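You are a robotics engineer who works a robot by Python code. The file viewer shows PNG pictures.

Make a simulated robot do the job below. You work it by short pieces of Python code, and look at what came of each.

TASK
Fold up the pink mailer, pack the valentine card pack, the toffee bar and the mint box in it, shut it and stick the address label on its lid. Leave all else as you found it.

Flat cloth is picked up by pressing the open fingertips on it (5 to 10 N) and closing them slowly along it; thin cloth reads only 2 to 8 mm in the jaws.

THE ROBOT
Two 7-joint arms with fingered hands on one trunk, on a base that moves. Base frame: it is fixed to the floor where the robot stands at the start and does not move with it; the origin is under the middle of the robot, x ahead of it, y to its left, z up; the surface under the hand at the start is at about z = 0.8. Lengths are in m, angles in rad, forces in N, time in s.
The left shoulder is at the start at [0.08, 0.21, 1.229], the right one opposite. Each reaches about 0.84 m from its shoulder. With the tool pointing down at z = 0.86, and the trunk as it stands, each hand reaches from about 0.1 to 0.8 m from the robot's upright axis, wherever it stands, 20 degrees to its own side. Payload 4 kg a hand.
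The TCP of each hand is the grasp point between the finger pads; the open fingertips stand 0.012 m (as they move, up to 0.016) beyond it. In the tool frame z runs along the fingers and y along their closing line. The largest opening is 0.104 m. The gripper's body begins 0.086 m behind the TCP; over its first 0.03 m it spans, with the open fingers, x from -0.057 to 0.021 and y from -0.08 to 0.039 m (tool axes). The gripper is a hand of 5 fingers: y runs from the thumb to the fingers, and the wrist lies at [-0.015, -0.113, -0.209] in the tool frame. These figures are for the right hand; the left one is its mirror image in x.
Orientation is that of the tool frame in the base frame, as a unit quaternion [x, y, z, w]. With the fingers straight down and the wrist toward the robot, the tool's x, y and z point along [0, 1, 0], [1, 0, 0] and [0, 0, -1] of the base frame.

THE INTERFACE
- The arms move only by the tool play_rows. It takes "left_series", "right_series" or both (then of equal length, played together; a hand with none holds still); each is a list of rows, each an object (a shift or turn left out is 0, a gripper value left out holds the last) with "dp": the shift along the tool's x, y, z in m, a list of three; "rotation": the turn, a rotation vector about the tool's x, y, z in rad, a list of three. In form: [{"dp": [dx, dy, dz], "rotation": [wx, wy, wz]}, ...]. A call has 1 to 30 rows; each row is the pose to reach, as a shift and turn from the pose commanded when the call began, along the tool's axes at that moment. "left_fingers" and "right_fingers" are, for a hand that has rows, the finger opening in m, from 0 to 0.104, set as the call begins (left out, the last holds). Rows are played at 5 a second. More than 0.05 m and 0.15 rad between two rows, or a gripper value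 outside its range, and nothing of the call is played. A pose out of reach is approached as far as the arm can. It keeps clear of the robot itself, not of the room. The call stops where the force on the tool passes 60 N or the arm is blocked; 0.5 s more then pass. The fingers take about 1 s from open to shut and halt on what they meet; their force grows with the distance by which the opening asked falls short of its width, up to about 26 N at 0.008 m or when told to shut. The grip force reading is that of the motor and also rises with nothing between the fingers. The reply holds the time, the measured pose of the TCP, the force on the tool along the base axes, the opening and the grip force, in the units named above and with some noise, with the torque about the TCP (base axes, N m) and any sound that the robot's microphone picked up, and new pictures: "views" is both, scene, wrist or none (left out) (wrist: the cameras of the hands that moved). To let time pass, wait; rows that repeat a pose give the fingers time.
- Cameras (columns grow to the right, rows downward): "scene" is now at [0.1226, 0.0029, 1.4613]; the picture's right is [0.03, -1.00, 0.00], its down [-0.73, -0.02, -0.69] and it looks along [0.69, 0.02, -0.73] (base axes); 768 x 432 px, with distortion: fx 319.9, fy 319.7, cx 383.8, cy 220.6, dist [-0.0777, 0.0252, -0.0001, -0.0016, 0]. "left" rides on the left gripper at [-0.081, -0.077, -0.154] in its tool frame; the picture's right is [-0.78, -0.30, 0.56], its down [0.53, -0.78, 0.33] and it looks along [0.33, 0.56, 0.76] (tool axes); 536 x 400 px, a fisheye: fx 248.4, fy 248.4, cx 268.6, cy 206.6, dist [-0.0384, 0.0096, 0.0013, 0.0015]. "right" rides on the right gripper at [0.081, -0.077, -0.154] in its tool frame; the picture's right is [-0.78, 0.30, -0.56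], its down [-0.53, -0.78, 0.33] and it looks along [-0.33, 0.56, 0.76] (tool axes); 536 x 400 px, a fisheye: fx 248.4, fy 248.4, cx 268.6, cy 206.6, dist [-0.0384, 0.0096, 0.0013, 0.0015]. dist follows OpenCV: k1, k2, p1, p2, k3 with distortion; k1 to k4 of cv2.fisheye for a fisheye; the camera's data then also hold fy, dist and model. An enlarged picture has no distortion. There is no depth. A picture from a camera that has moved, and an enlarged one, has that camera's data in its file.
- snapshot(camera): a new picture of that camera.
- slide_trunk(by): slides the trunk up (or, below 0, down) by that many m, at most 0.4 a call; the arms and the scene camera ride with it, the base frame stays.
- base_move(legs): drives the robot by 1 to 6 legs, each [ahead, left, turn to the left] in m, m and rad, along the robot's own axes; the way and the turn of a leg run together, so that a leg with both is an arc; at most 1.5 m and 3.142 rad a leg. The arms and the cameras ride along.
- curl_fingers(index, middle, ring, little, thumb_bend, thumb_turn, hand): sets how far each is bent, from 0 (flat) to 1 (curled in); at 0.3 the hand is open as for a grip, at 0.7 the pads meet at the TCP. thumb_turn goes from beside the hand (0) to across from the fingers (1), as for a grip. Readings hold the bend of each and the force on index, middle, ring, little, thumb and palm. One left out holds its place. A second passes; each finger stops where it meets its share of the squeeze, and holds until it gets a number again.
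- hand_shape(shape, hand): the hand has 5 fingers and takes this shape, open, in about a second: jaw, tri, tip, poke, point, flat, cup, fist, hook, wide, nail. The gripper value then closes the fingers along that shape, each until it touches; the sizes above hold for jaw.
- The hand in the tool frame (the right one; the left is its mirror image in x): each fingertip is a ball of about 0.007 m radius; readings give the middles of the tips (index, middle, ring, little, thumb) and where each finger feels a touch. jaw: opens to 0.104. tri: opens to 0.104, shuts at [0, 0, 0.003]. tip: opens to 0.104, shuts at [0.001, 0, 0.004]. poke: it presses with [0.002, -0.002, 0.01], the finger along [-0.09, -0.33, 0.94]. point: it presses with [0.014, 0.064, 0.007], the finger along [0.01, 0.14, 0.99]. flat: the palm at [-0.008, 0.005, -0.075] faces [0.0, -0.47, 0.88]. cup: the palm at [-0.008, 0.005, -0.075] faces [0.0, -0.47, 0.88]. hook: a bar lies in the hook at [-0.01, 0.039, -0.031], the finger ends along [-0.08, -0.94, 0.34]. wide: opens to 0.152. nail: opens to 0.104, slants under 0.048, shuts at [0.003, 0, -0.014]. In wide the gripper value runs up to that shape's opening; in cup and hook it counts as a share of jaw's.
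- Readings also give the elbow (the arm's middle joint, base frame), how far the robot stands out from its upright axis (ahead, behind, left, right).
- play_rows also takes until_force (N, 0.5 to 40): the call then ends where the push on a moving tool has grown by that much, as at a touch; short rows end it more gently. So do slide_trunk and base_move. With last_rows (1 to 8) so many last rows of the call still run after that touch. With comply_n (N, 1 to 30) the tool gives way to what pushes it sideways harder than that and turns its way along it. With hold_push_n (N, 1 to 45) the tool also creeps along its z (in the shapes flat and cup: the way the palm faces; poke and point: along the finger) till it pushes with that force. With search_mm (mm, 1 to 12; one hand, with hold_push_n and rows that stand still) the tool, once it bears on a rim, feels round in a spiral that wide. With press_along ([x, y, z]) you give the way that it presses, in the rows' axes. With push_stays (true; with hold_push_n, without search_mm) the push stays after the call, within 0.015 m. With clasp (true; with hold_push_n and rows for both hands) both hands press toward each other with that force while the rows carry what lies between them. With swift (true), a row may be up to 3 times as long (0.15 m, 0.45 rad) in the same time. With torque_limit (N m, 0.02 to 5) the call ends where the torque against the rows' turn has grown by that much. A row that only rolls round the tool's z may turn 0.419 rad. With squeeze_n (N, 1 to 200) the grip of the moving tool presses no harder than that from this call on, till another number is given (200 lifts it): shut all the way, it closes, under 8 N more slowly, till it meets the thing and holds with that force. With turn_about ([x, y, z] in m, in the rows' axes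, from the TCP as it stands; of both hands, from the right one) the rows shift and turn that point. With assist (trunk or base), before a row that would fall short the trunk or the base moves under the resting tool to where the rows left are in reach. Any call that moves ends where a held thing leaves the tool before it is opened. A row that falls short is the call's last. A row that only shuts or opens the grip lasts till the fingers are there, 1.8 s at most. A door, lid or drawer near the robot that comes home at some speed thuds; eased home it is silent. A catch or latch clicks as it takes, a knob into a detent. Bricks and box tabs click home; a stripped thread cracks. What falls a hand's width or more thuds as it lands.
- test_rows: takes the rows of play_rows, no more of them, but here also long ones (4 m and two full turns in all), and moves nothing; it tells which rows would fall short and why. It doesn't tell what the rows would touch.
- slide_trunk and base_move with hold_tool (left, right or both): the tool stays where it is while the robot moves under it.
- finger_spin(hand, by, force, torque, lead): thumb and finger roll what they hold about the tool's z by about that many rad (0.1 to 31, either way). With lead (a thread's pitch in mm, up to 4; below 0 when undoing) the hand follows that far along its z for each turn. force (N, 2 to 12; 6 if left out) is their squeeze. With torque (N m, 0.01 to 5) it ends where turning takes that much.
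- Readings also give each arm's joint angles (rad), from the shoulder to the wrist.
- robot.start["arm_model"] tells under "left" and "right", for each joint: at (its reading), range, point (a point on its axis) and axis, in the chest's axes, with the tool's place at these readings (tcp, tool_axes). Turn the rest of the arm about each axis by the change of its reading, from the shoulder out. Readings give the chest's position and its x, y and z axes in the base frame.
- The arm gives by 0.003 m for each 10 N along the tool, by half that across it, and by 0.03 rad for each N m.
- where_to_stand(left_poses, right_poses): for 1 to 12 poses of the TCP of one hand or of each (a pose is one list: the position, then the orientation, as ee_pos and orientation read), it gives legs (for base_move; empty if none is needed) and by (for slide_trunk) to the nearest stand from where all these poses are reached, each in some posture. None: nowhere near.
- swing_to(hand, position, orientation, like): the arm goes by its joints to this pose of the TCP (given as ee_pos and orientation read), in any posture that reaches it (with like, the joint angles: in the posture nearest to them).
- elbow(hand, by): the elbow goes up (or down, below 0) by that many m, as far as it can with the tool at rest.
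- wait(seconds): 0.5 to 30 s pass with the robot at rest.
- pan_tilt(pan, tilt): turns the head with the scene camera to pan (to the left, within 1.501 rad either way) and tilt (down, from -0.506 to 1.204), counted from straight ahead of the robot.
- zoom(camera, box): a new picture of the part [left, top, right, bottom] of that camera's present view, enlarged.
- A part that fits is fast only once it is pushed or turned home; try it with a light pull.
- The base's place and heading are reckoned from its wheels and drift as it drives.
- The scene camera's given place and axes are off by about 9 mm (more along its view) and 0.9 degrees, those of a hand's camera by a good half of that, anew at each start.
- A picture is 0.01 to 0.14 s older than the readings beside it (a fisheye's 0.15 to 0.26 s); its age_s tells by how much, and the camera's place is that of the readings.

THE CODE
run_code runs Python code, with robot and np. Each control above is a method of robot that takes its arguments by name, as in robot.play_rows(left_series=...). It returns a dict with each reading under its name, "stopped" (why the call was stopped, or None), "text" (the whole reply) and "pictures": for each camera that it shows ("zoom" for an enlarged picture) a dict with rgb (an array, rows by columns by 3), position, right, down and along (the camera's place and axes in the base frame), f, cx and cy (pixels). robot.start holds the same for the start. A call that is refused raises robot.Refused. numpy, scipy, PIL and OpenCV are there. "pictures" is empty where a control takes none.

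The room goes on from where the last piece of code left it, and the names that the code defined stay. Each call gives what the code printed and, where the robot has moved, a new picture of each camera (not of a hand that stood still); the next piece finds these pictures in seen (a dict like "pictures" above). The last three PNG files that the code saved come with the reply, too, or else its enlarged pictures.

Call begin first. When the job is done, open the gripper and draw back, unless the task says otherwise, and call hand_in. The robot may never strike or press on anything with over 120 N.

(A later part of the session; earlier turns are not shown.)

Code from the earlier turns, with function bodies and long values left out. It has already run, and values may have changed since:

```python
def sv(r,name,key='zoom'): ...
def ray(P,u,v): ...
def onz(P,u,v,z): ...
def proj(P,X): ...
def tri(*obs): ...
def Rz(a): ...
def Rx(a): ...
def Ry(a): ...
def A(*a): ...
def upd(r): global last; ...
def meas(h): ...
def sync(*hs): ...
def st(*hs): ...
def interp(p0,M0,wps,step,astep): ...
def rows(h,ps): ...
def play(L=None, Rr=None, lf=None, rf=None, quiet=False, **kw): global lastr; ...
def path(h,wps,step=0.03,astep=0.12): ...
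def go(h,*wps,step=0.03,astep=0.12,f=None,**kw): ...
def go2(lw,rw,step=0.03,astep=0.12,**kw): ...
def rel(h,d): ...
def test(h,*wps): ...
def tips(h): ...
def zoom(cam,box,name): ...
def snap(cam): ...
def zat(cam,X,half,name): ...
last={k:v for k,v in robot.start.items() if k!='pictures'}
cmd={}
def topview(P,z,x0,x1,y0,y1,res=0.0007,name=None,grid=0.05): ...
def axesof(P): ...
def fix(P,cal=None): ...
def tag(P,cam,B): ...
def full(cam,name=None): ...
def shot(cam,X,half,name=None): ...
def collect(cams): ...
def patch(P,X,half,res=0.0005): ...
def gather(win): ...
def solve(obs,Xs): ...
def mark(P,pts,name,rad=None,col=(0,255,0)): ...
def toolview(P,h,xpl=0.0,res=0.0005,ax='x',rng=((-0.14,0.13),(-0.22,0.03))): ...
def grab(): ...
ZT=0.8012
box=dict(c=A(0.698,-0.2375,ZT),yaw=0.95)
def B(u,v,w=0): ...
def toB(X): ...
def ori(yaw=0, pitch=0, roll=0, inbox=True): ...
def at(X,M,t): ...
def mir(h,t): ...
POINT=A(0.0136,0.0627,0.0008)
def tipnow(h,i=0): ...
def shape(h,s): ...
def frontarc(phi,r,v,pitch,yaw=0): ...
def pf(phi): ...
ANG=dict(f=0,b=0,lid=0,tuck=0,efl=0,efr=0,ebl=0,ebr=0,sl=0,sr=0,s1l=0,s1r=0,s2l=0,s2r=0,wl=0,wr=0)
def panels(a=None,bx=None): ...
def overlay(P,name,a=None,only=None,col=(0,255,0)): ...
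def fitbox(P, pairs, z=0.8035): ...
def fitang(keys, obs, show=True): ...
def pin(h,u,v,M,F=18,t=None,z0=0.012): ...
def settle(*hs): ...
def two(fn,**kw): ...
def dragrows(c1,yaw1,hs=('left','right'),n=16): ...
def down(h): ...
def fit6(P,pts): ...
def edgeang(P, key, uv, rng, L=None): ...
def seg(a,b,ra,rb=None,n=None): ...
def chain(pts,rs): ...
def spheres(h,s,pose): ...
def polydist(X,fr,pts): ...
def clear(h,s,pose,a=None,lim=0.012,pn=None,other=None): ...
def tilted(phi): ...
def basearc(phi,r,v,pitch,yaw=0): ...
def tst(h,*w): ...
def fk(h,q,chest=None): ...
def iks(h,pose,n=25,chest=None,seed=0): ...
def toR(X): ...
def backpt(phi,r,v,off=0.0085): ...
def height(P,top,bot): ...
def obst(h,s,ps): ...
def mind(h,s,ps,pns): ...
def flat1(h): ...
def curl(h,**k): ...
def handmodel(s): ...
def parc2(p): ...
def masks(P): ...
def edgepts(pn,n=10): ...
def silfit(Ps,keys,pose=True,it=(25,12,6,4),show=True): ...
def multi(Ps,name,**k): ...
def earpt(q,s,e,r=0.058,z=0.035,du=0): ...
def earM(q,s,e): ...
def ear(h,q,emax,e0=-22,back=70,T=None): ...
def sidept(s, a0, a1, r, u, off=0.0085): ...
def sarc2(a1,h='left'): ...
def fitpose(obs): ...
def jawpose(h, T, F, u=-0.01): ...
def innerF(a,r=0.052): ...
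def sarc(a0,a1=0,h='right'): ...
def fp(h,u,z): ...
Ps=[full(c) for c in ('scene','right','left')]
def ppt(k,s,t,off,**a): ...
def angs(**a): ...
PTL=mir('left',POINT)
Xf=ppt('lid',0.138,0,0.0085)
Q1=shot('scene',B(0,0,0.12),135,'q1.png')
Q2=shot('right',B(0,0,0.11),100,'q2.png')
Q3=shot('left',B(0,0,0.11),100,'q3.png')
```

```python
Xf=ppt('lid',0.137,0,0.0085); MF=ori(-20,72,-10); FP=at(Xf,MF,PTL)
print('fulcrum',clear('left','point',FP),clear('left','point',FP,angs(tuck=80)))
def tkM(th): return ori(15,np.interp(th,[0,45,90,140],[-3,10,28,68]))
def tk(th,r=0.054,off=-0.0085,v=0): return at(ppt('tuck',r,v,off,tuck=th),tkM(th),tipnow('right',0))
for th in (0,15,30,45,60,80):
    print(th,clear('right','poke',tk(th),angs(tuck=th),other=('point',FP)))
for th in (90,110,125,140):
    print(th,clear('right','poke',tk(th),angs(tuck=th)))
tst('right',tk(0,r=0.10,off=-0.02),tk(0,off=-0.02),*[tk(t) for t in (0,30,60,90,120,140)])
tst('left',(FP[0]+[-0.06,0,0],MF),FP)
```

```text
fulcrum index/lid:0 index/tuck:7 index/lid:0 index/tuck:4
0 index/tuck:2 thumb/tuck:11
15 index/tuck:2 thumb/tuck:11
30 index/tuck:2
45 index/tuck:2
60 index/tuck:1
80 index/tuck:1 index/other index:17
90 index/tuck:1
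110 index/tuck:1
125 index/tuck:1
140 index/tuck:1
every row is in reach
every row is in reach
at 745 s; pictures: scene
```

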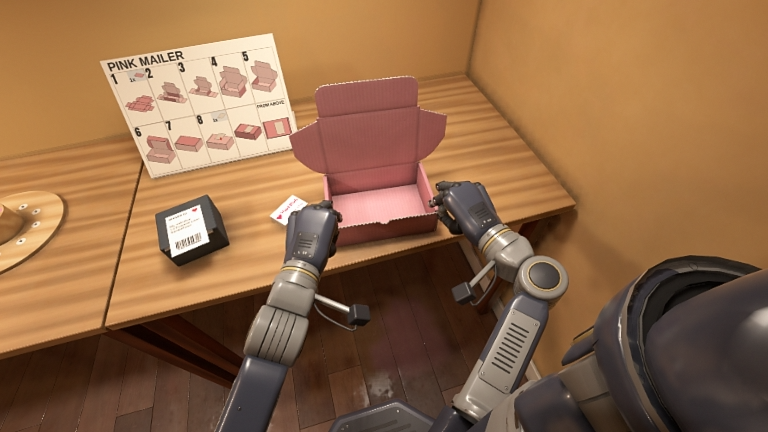

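```python
TR=tipnow('right',0).copy()
def tk(th,r=0.054,off=-0.0085,v=0): return at(ppt('tuck',r,v,off,tuck=th),tkM(th),TR)
go('right',at(B(-0.07,-0.08,0.33),ori(15,25),TR),tk(0,r=0.10,off=-0.018),quiet=True)
go('right',tk(0,off=-0.016),step=0.015)
shape('left','point'); TL_=tipnow('left',0).copy(); print(TL_)
def fu(off,s=0.137): return at(ppt('lid',s,0,off),MF,TL_)
go('left',fu(0.10),quiet=True); go('left',fu(0.016),step=0.02)
Q1=shot('scene',B(0.07,0,0.22),100,'q1.png'); Q3=shot('left',B(0.08,0,0.23),80,'q3.png'); Q2=shot('right',B(0.08,0,0.26),80,'q2.png')
multi([Q1,Q2,Q3],'m.png')
```

```text
R p [ 0.773  -0.0638  1.1325] err [-0.0007  0.0029  0.0041] ang 0.4 F [-0.2, 0.1, 0.7] w 0.0001 ff [0.0, 0.0, 0.0, 0.0, 0.0, 0.0]
R p [ 0.768  -0.068   1.0849] err [-0.0013 -0.0011  0.0023] ang 0.5 F [0.1, -0.4, 0.7] w 0.0001 ff [0.0, 0.1, 0.0, 0.0, 0.0, 0.0]
[-0.0137  0.0585  0.0025]
L p [ 0.6284 -0.0607  0.9634] err [-0.0013 -0.0001  0.0009] ang 0.3 F [0.3, 0.9, 0.6] w 0.0 ff [0.0, 0.0, 0.0, 0.1, 0.0, 0.1]
L p [ 0.7143 -0.0575  0.9587] err [ 0.0008 -0.0005  0.0006] ang 0.3 F [1.2, 0.6, 0.6] w 0.0 ff [0.1, 0.1, 0.1, 0.0, 0.1, 0.0]
at 755 s; pictures: scene, right, left, q3.png, q2.png, m.png
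```

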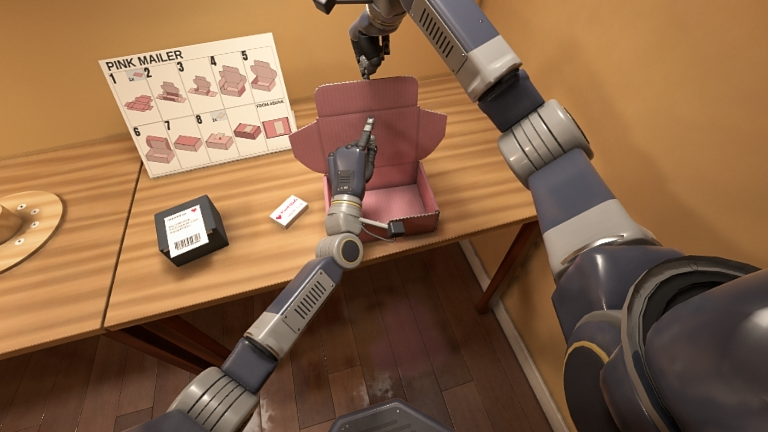

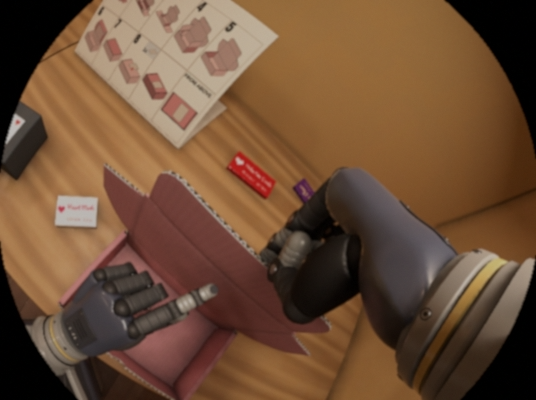

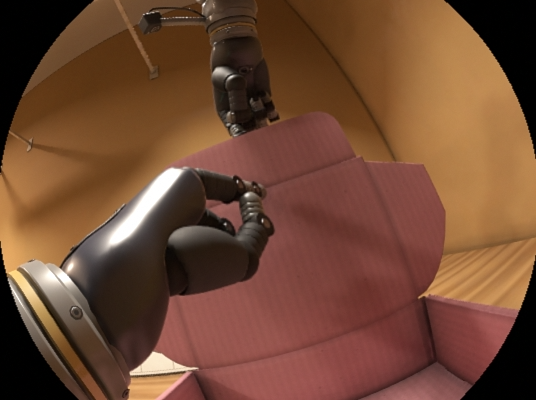

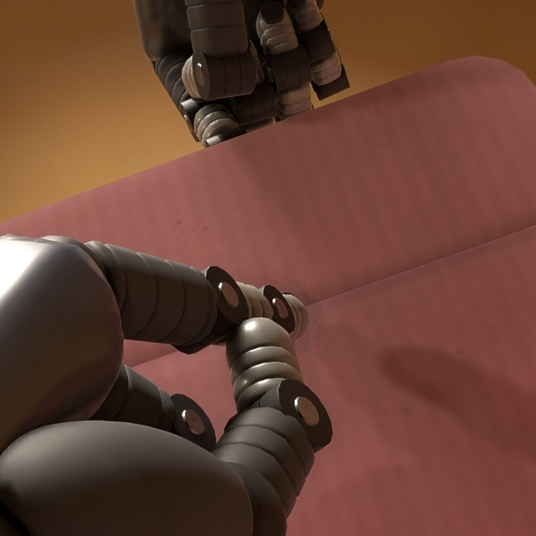

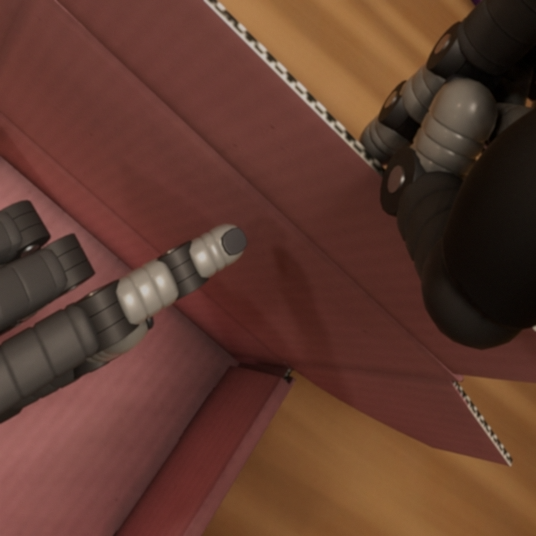

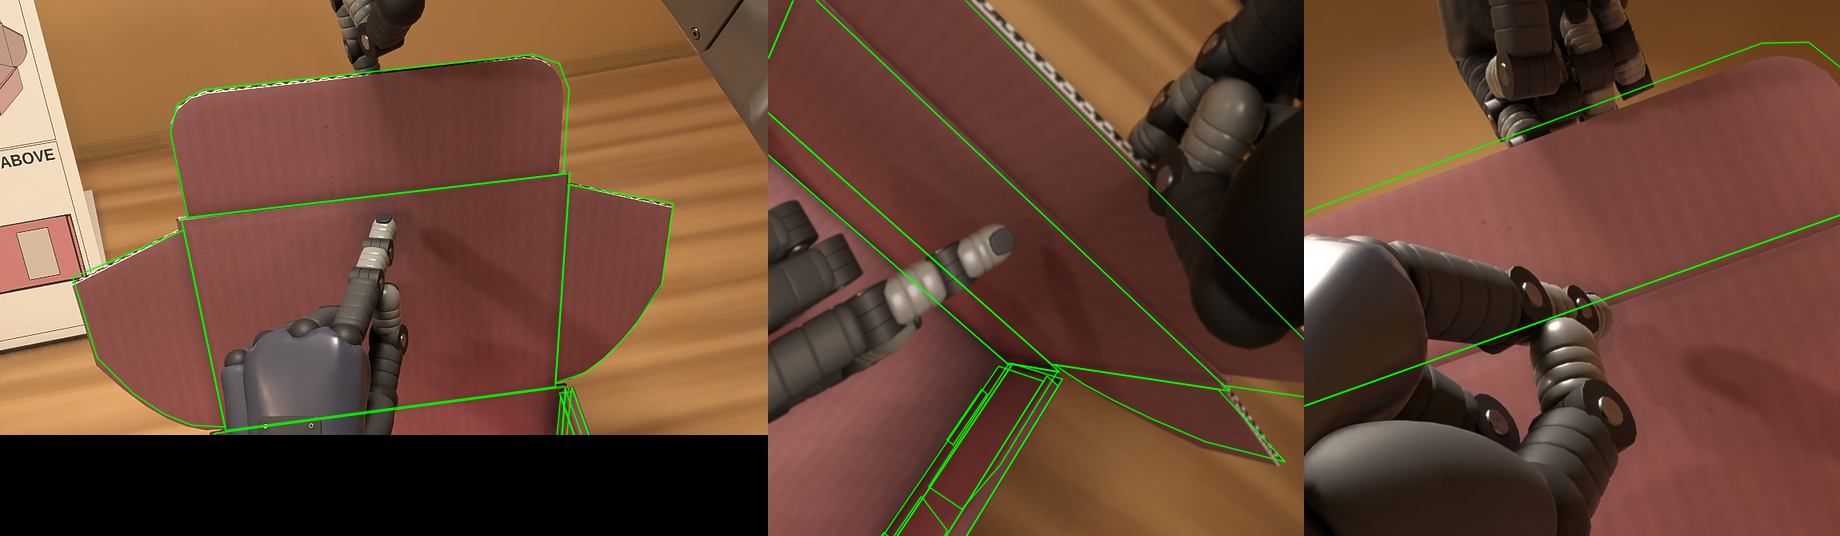

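```python
TL_=tipnow('left',0).copy(); print(TL_)
go2([fu(0.0085,0.136)],[tk(0,r=0.050,off=-0.011)],step=0.004,quiet=True)
ps=path('right',[tk(t,r=0.051) for t in range(0,41,5)],step=0.003)
play(Rr=ps+[ps[-1]]*2); st(); print(toB(tips('left')[0]),toB(tips('right')[0]))
Ps=[full(c) for c in ('scene','right','left')]; multi(Ps,'m.png',a=angs(tuck=40))
```

```text
[-0.0138  0.0584  0.0028]
L p [ 0.7209 -0.0564  0.9577] err [0.0001 0.0001 0.0008] ang 0.3 F [-0.5, 0.3, 0.1] w 0.0 ff [0.0, 0.0, 0.0, 0.1, 0.1, 0.0]
R p [ 0.7653 -0.0676  1.0809] err [ 0.0012 -0.0005  0.002 ] ang 0.5 F [-0.4, 0.3, -0.1] w 0.0001 ff [0.1, 0.0, 0.1, 0.1, 0.1, 0.0]
>> left_mean force: [-5.89, 0.6, -0.18] | left_touch: [[-0.011, 0.0688, 0.0052], -, -, -, -] | right_mean force: [4.81, -1.18, 1.47] | right_touch: [[0.0033, -0.0036, 0.0036], -, -, -, -]
L p [ 0.718  -0.0566  0.959 ] err [-0.0028 -0.0001  0.0021] ang 1.0 F [-6.5, 1.5, -0.7] w 0.0 ff [28.5, 0.0, 0.0, 0.1, 0.1, 0.0]
R p [ 0.727  -0.0694  1.0793] err [ 0.001  -0.0005  0.0037] ang 0.5 F [4.7, -0.8, 1.7] w 0.0001 ff [5.1, 0.1, 0.1, 0.1, 0.0, 0.0]
[0.0738 0.0011 0.219 ] [0.0661 0.0001 0.2752]
at 760 s; pictures: scene, right, left, m.png
```

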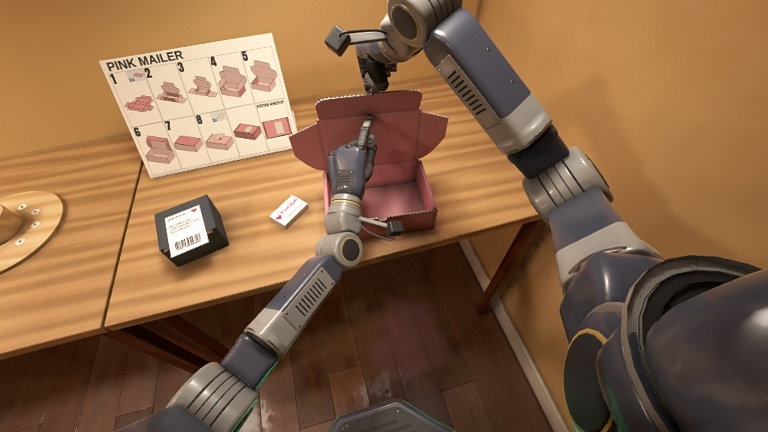

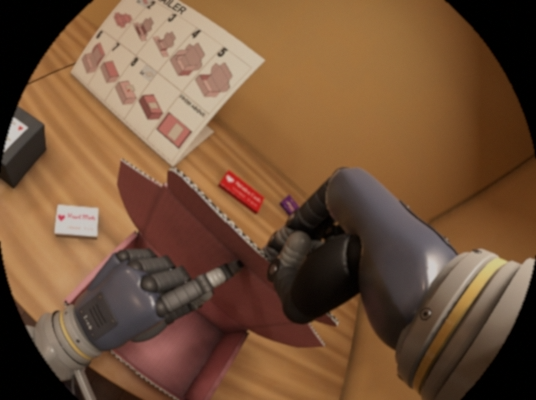

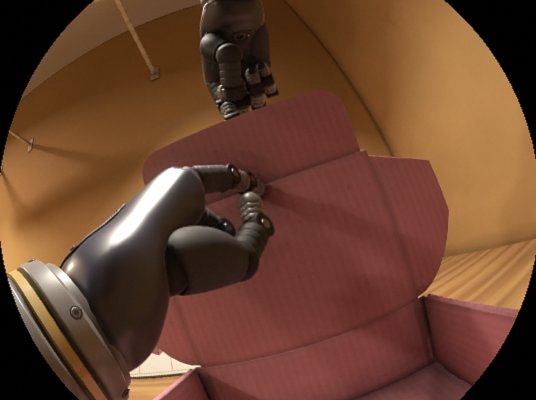

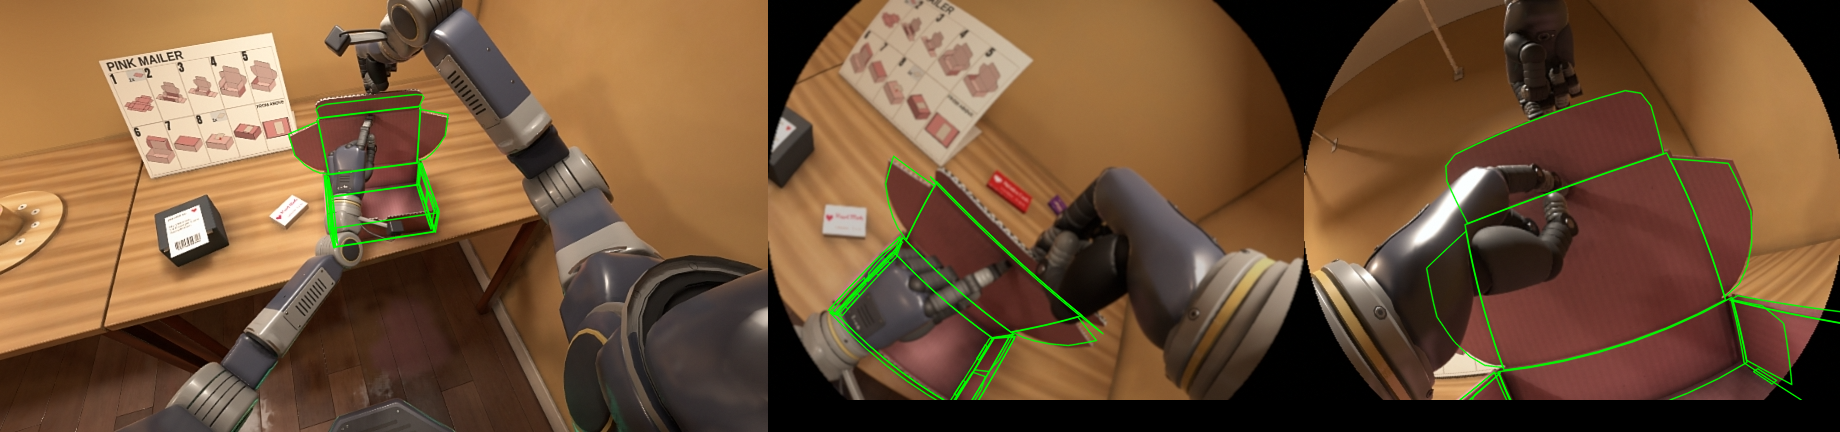

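```python
ths=list(range(40,81,3))
Rs=[tk(t,r=0.051) for t in ths]; Ls=[fu(0.0085,0.136-0.006*min(1,i/6)) for i in range(len(ths))]
play(L=Ls+[Ls[-1]]*2,Rr=Rs+[Rs[-1]]*2); st(); print(toB(tips('left')[0]),toB(tips('right')[0]))
Ps=[full(c) for c in ('scene','right','left')]; multi(Ps,'m.png',a=angs(tuck=75))
```

```text
>> left_mean force: [-4.77, -1.58, 1.08] | left_touch: [[-0.0101, 0.0702, 0.0041], -, -, -, -] | right_mean force: [2.6, -0.69, 11.87] | right_touch: [[0.0026, -0.0027, 0.0061], -, -, -, -]
L p [ 0.7166 -0.0578  0.9548] err [-0.0038 -0.0013  0.0039] ang 1.5 F [-4.6, -0.3, 1.8] w 0.0 ff [316.2, 0.0, 0.0, 0.0, 0.1, 0.0]
R p [ 0.701  -0.0717  1.0584] err [-0.0007 -0.0015  0.0079] ang 1.0 F [2.6, -0.7, 12.4] w 0.0001 ff [10.7, 0.1, 0.0, 0.1, 0.1, 0.0]
[0.0708 0.0007 0.2159] [ 0.0431 -0.0008  0.2544]
at 764 s; pictures: scene, right, left, m.png
```

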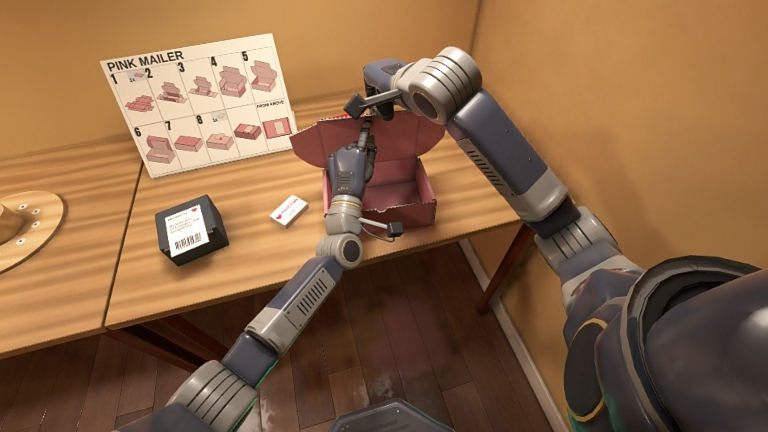

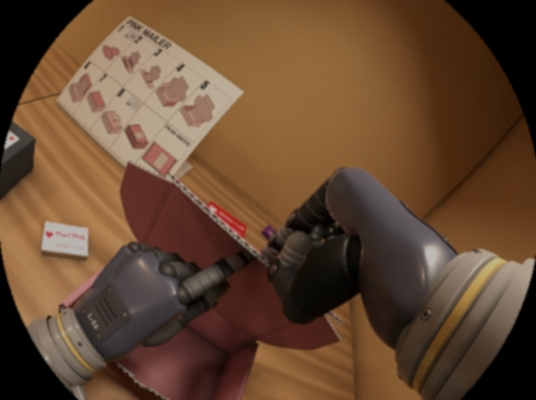

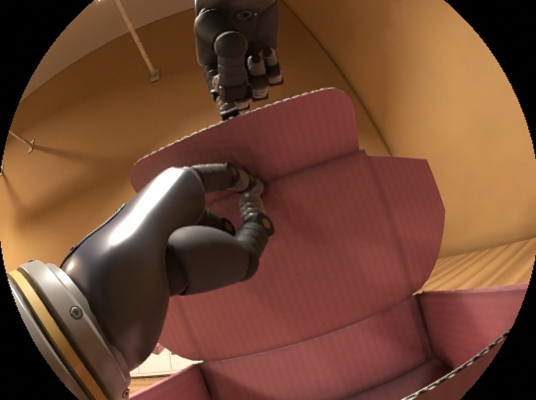

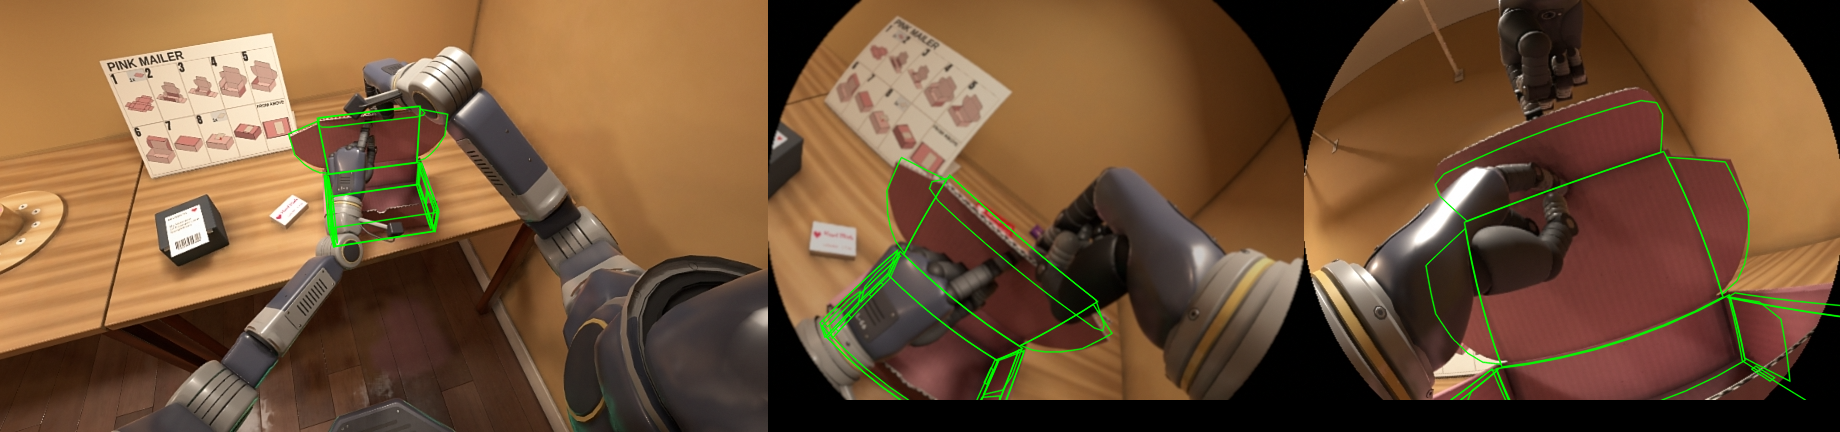

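```python
ps=path('right',[tk(t,r=0.051) for t in (70,60,50,40,30)],step=0.006)
play(Rr=ps+[ps[-1]]*2); st(); print(toB(tips('left')[0]),toB(tips('right')[0]), last['left_fingertips'][0], last['left_bend'])
```

```text
>> left_mean force: [0.23, -2.27, 7.91] | left_touch: [[-0.0105, 0.0696, 0.0049], -, -, -, -] | right_mean force: [0.31, 0.14, -0.11]
L p [ 0.7206 -0.0565  0.9575] err [0.0002 0.     0.0066] ang 1.1 F [0.7, -2.1, 8.6] w 0.0 ff [22.8, 0.0, 0.0, 0.0, 0.0, 0.0]
R p [ 0.7353 -0.0698  1.0807] err [ 0.0008 -0.0013  0.0017] ang 0.5 F [-0.1, 0.5, 0.4] w 0.0001 ff [0.0, 0.0, 0.0, 0.0, 0.1, 0.0]
[0.0757 0.001  0.2173] [ 0.0731 -0.002   0.2764] [-0.0142, 0.0621, -0.0002] [0.28, 1.0, 1.0, 1.0, 0.99, 0.87]
at 767 s; pictures: scene, right
```

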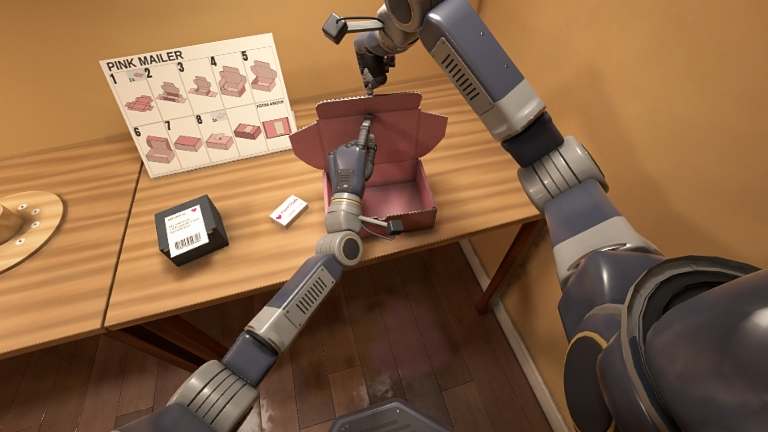

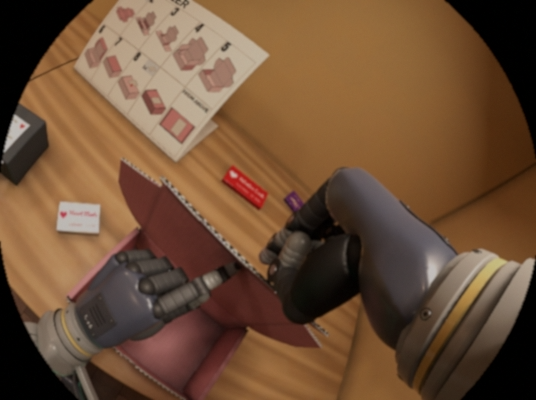

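```python
go('left',rel('left',[0,0,0.008]),step=0.003)
print(last['left_touch'])
p,M=cmd['left']; d=-(Rz(box['yaw'])@A(1,0,0))
go('left',(p+d*0.012,M),step=0.003); print(last['left_touch'])
Ps=[full(c) for c in ('scene','right','left')]; multi(Ps,'m.png',a=angs(tuck=40))
```

```text
>> left_touch: [[-0.0105, 0.0644, 0.0074], -, -, -, -]
L p [ 0.7188 -0.0567  0.9633] err [-0.0016 -0.0002  0.0044] ang 0.8 F [0.2, -1.3, 5.3] w 0.096 ff [21.5, 0.0, 0.1, 0.0, 0.0, 0.0]
[[-0.0105, 0.0644, 0.0074], None, None, None, None]
L p [ 0.7081 -0.0565  0.9599] err [-0.0004  0.0005  0.001 ] ang 0.2 F [0.1, 0.5, -0.5] w 0.096 ff [0.0, 0.1, 0.1, 0.1, 0.1, 0.0]
[[-0.0105, 0.0644, 0.0074], None, None, None, None]
at 769 s; pictures: scene, left, m.png
```

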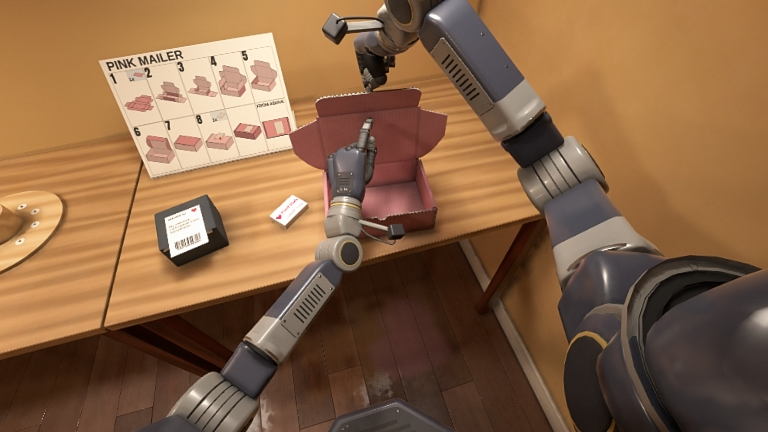

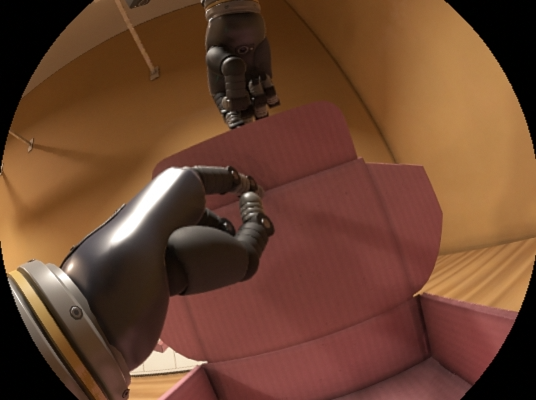

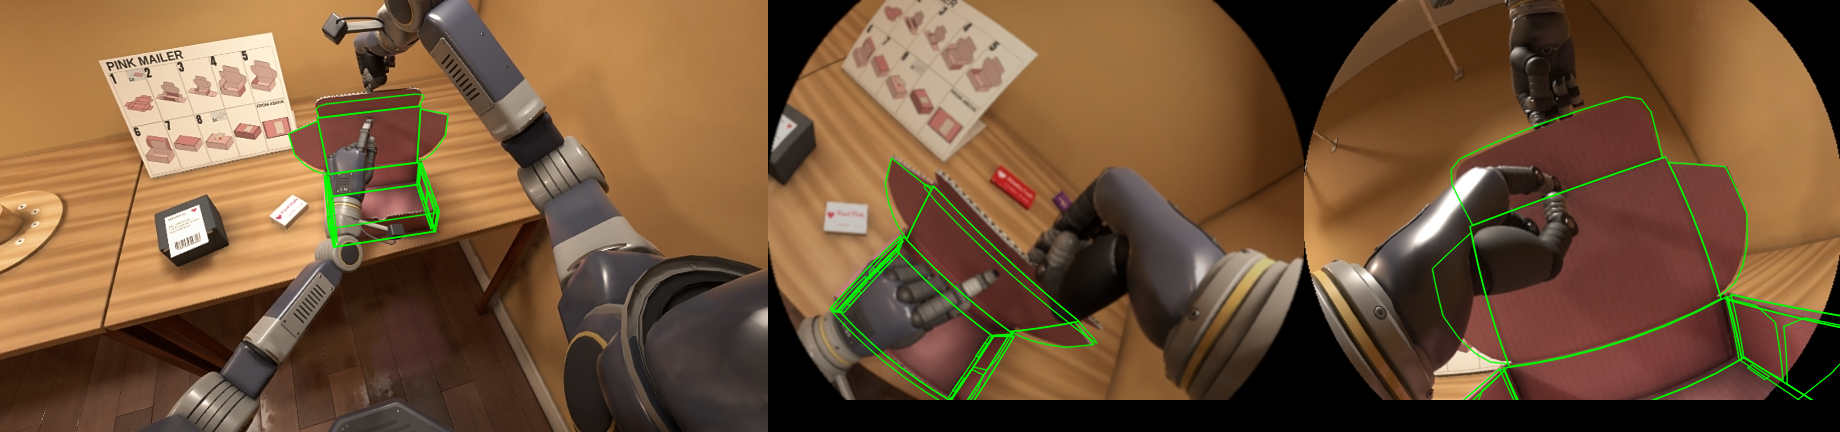

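```python
go('left',fu(0.035,0.115),step=0.01,quiet=True)
Q1=shot('scene',B(0.02,0,0.15),150,'q1.png')
```

```text
L p [ 0.6926 -0.0566  0.9381] err [-0.0006  0.0011  0.0008] ang 0.2 F [-0.6, 0.2, 0.0] w 0.096 ff [0.0, 0.0, 0.0, 0.0, 0.0, 0.0]
at 770 s; pictures: scene, left, q1.png
```

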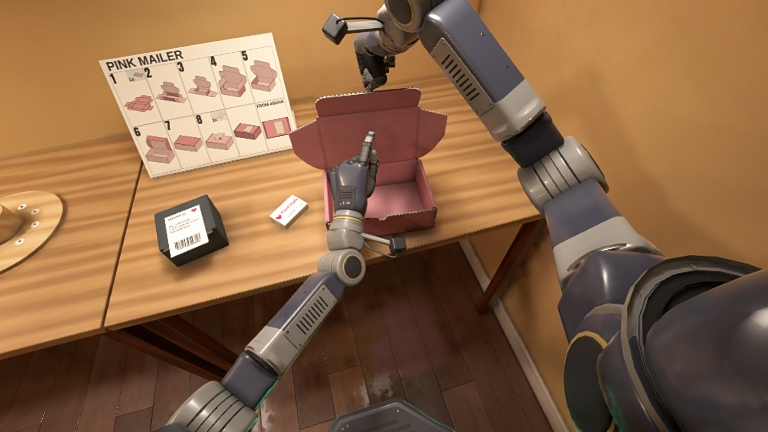

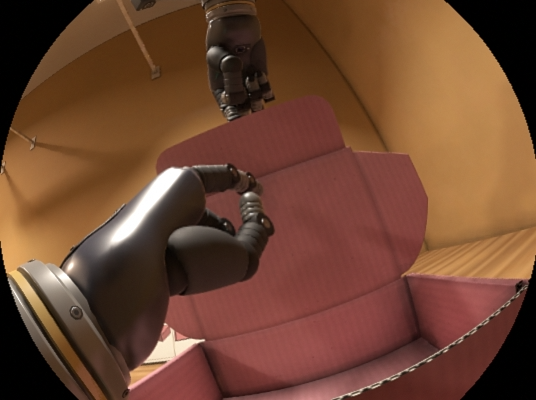

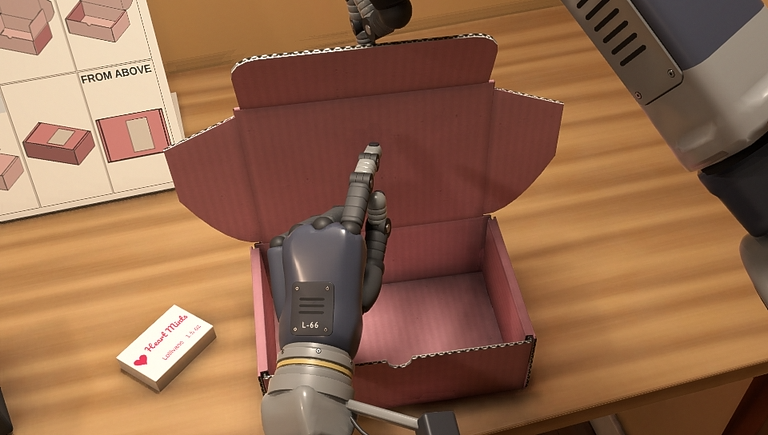

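```python
fitpose([(Q1,(-0.078,-0.118,0.001),(526,386)),(Q1,(0.074,-0.107,0.0026),(482,270)),(Q1,(0.079,0.113,0.075),(255,245)),(Q1,(0.079,-0.113,0.075),(492,217)),(Q1,(-0.079,0,0.0748),(398,359))])
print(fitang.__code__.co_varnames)
ANG['tuck']=30
fitang(['lid','tuck'],[(Q1,'lid',1,(494,81)),(Q1,'lid',2,(235,108)),(Q1,'tuck',3,(474,35)),(Q1,'tuck',4,(252,58))])
Q3=shot('left',B(0.08,0,0.18),130,'q3.png'); Q2=shot('right',B(0.08,0,0.2),130,'q2.png')
multi([Q1,Q2,Q3],'m.png')
print(clear('left','point',fu(0.0085,0.118)))
```

```text
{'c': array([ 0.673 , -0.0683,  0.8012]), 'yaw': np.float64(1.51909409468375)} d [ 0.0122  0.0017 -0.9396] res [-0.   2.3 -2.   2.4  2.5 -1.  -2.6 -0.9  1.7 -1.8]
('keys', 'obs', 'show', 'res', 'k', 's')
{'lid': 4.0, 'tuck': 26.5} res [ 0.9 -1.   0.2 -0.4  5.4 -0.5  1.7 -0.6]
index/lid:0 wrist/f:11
at 770 s; pictures: q3.png, q2.png, m.png
```

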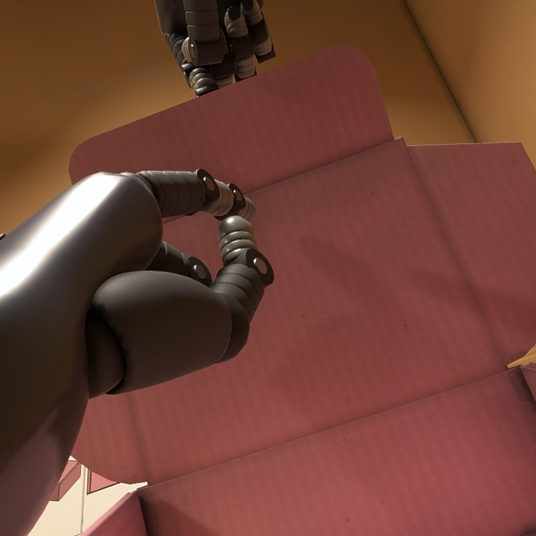

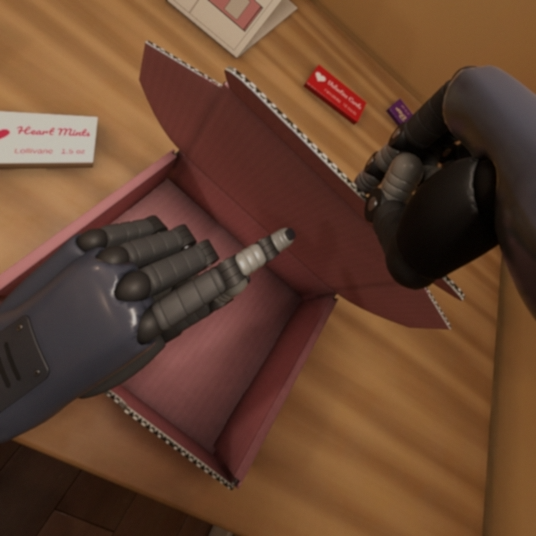

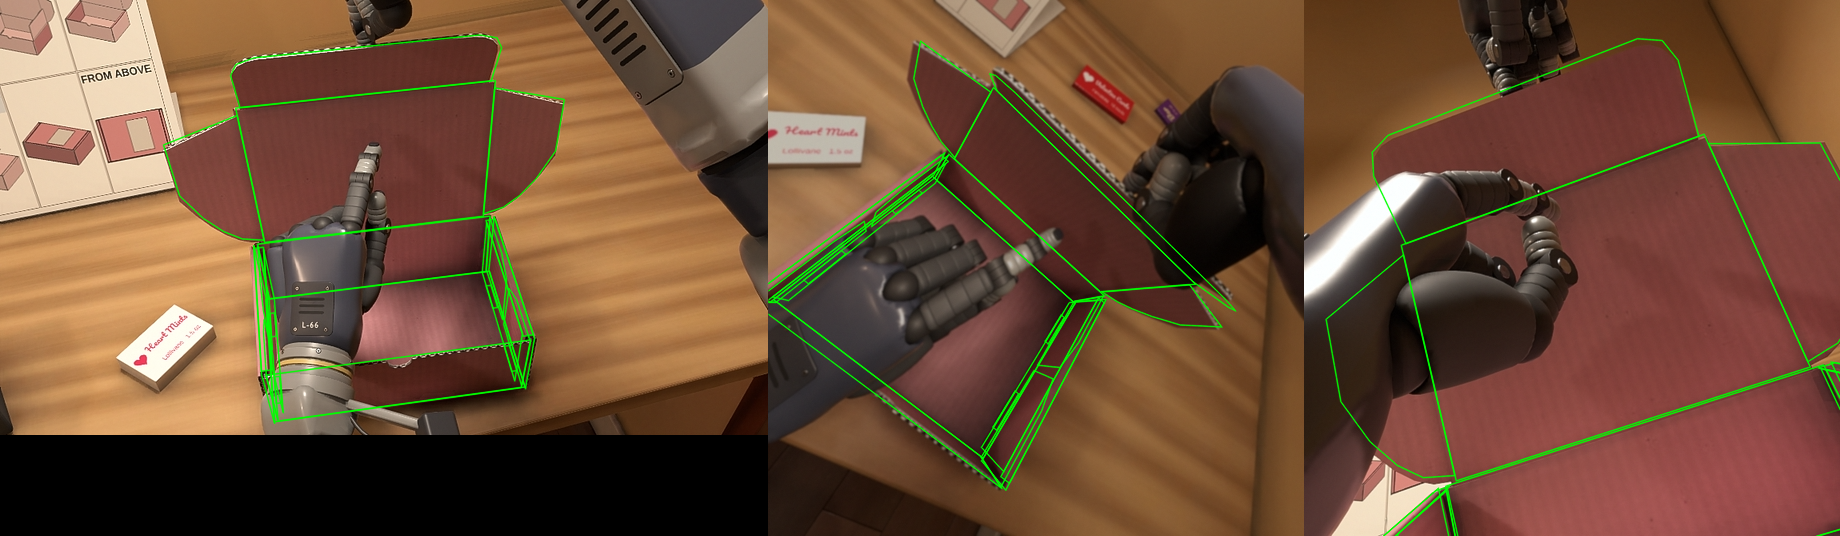

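```python
MF=ori(-20,69,-10); TL_=tipnow('left',0).copy()
print(clear('left','point',fu(0.0085,0.118),angs(tuck=90)))
go2([fu(0.016,0.118)],[tk(22,r=0.052,off=-0.012)],step=0.008,quiet=True)
go2([fu(0.0075,0.118)],[tk(26,r=0.052)],step=0.004,quiet=True)
for a,b in ((26,50),(50,70),(70,88)):
    ps=path('right',[tk(t,r=0.052) for t in list(range(a+4,b,4))+[b]],step=0.004)
    play(Rr=ps+[ps[-1]]*1,quiet=True); st(); print(b,toB(tips('left')[0]),toB(tips('right')[0]))
    if last['left_finger forces'][0]>15 or last['right_finger forces'][0]>10: print('STOP'); break
Ps=[full(c) for c in ('scene','right','left')]; multi(Ps,'m.png',a=angs(tuck=b-5))
```

```text
index/lid:-1
L p [ 0.7147 -0.0556  0.9371] err [-0.0005  0.0012  0.002 ] ang 0.3 F [0.1, 0.0, -0.4] w 0.096 ff [0.0, 0.0, 0.0, 0.0, 0.0, 0.0]
R p [ 0.7446 -0.0695  1.0851] err [ 0.0018 -0.0014  0.0027] ang 0.4 F [-0.2, 0.2, 0.5] w 0.0001 ff [0.1, 0.1, 0.0, 0.0, 0.0, 0.1]
L p [ 0.7226 -0.0554  0.9361] err [-0.0011  0.0011  0.0009] ang 0.2 F [0.3, -0.1, 0.2] w 0.096 ff [0.0, 0.0, 0.0, 0.0, 0.0, 0.0]
R p [ 0.7363 -0.0694  1.0825] err [ 0.0003 -0.0011  0.0024] ang 0.1 F [0.7, -1.2, 0.3] w 0.0001 ff [0.2, 0.0, 0.1, 0.0, 0.0, 0.0]
L p [ 0.7233 -0.0558  0.9357] err [-0.0004  0.0007  0.0005] ang 0.4 F [-1.3, -1.3, -0.5] w 0.096 ff [1.6, 0.0, 0.0, 0.0, 0.0, 0.0]
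R p [ 0.7162 -0.0705  1.0711] err [-0.0004 -0.0016  0.0018] ang 0.4 F [1.3, 0.1, 2.7] w 0.0001 ff [2.3, 0.0, 0.0, 0.0, 0.0, 0.1]
50 [0.0695 0.0002 0.1938] [ 0.0455 -0.0003  0.266 ]
L p [ 0.723  -0.0555  0.9353] err [-0.0007  0.001   0.0001] ang 0.5 F [-2.1, -0.7, -1.6] w 0.0002 ff [1.9, 0.0, 0.1, 0.0, 0.0, 0.0]
R p [ 0.706  -0.071   1.0591] err [ 0.0012 -0.0017  0.0041] ang 0.2 F [0.7, -0.6, 4.1] w 0.0001 ff [3.4, 0.0, 0.0, 0.1, 0.1, 0.1]
70 [0.0691 0.0006 0.1935] [ 0.0332 -0.0012  0.2547]
L p [ 0.7231 -0.0543  0.9351] err [-0.0006  0.0022 -0.0001] ang 0.5 F [-1.5, 0.1, -0.9] w 0.0002 ff [2.2, 0.0, 0.0, 0.0, 0.0, 0.0]
R p [ 0.6982 -0.0705  1.0444] err [-0.0008 -0.0009  0.0049] ang 0.3 F [0.9, -1.3, 3.9] w 0.0001 ff [4.1, 0.0, 0.0, 0.1, 0.1, 0.1]
88 [0.0703 0.0016 0.1953] [ 0.0258 -0.0004  0.2402]
at 778 s; pictures: scene, right, left, m.png
```

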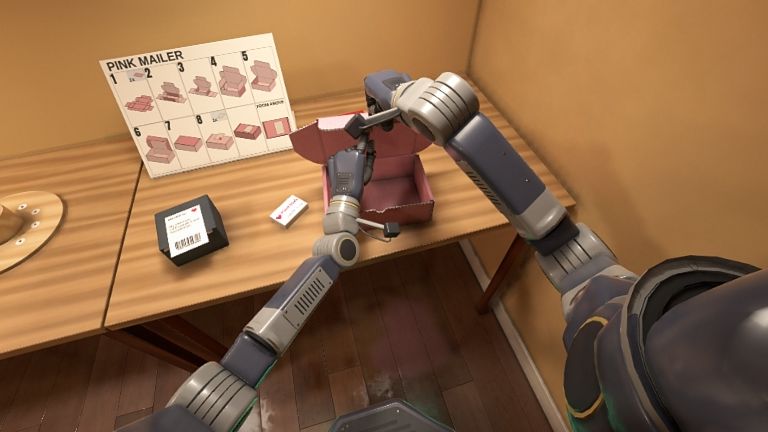

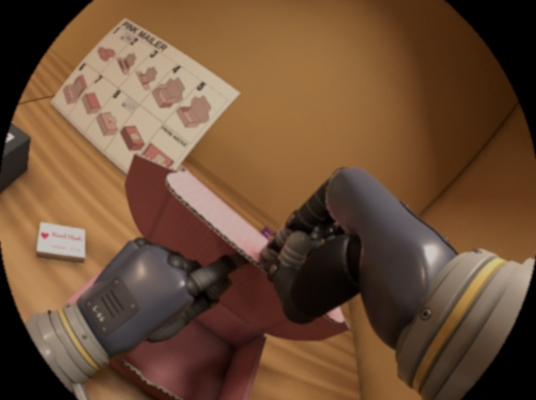

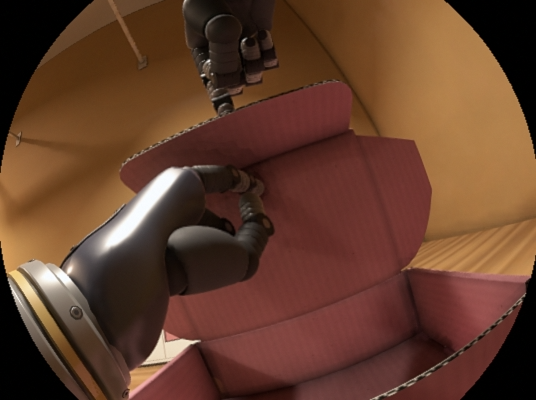

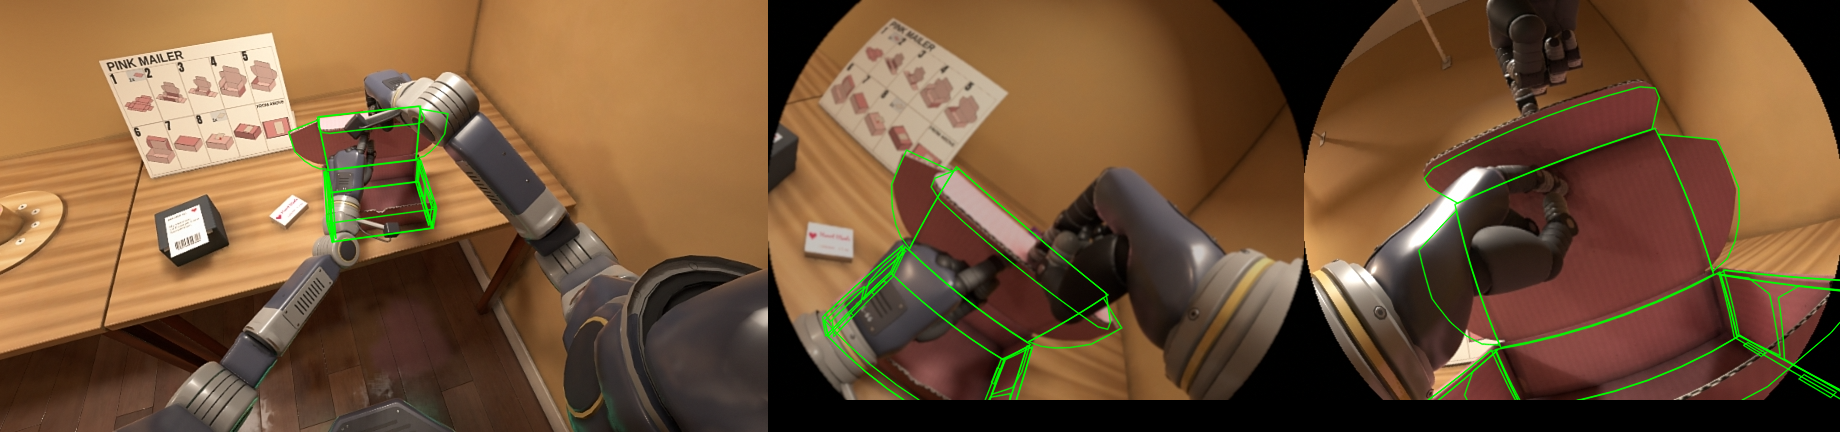

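```python
go('right',*[tk(t,r=0.052) for t in (80,70,60,50,40)],tk(38,r=0.085,off=-0.02),step=0.008,quiet=True)
go('left',fu(0.04,0.118),fu(0.13,0.13),step=0.02,quiet=True)
Q1=shot('scene',B(0.02,0,0.15),150,'q1.png')
Q3=shot('left',B(0.06,0,0.16),120,'q3.png'); Q2=shot('right',B(0.06,0,0.17),130,'q2.png')
```

```text
R p [ 0.7154 -0.0706  1.1119] err [ 0.0015 -0.0017  0.0033] ang 0.4 F [0.2, -0.1, -1.1] w 0.0001 ff [0.1, 0.0, 0.0, 0.0, 0.0, 0.0]
L p [ 0.6014 -0.0593  0.9459] err [0.0004 0.0005 0.0008] ang 0.4 F [0.0, -0.4, 0.5] w 0.0962 ff [0.1, 0.0, 0.1, 0.0, 0.1, 0.0]
at 784 s; pictures: scene, right, left, q1.png, q3.png, q2.png
```

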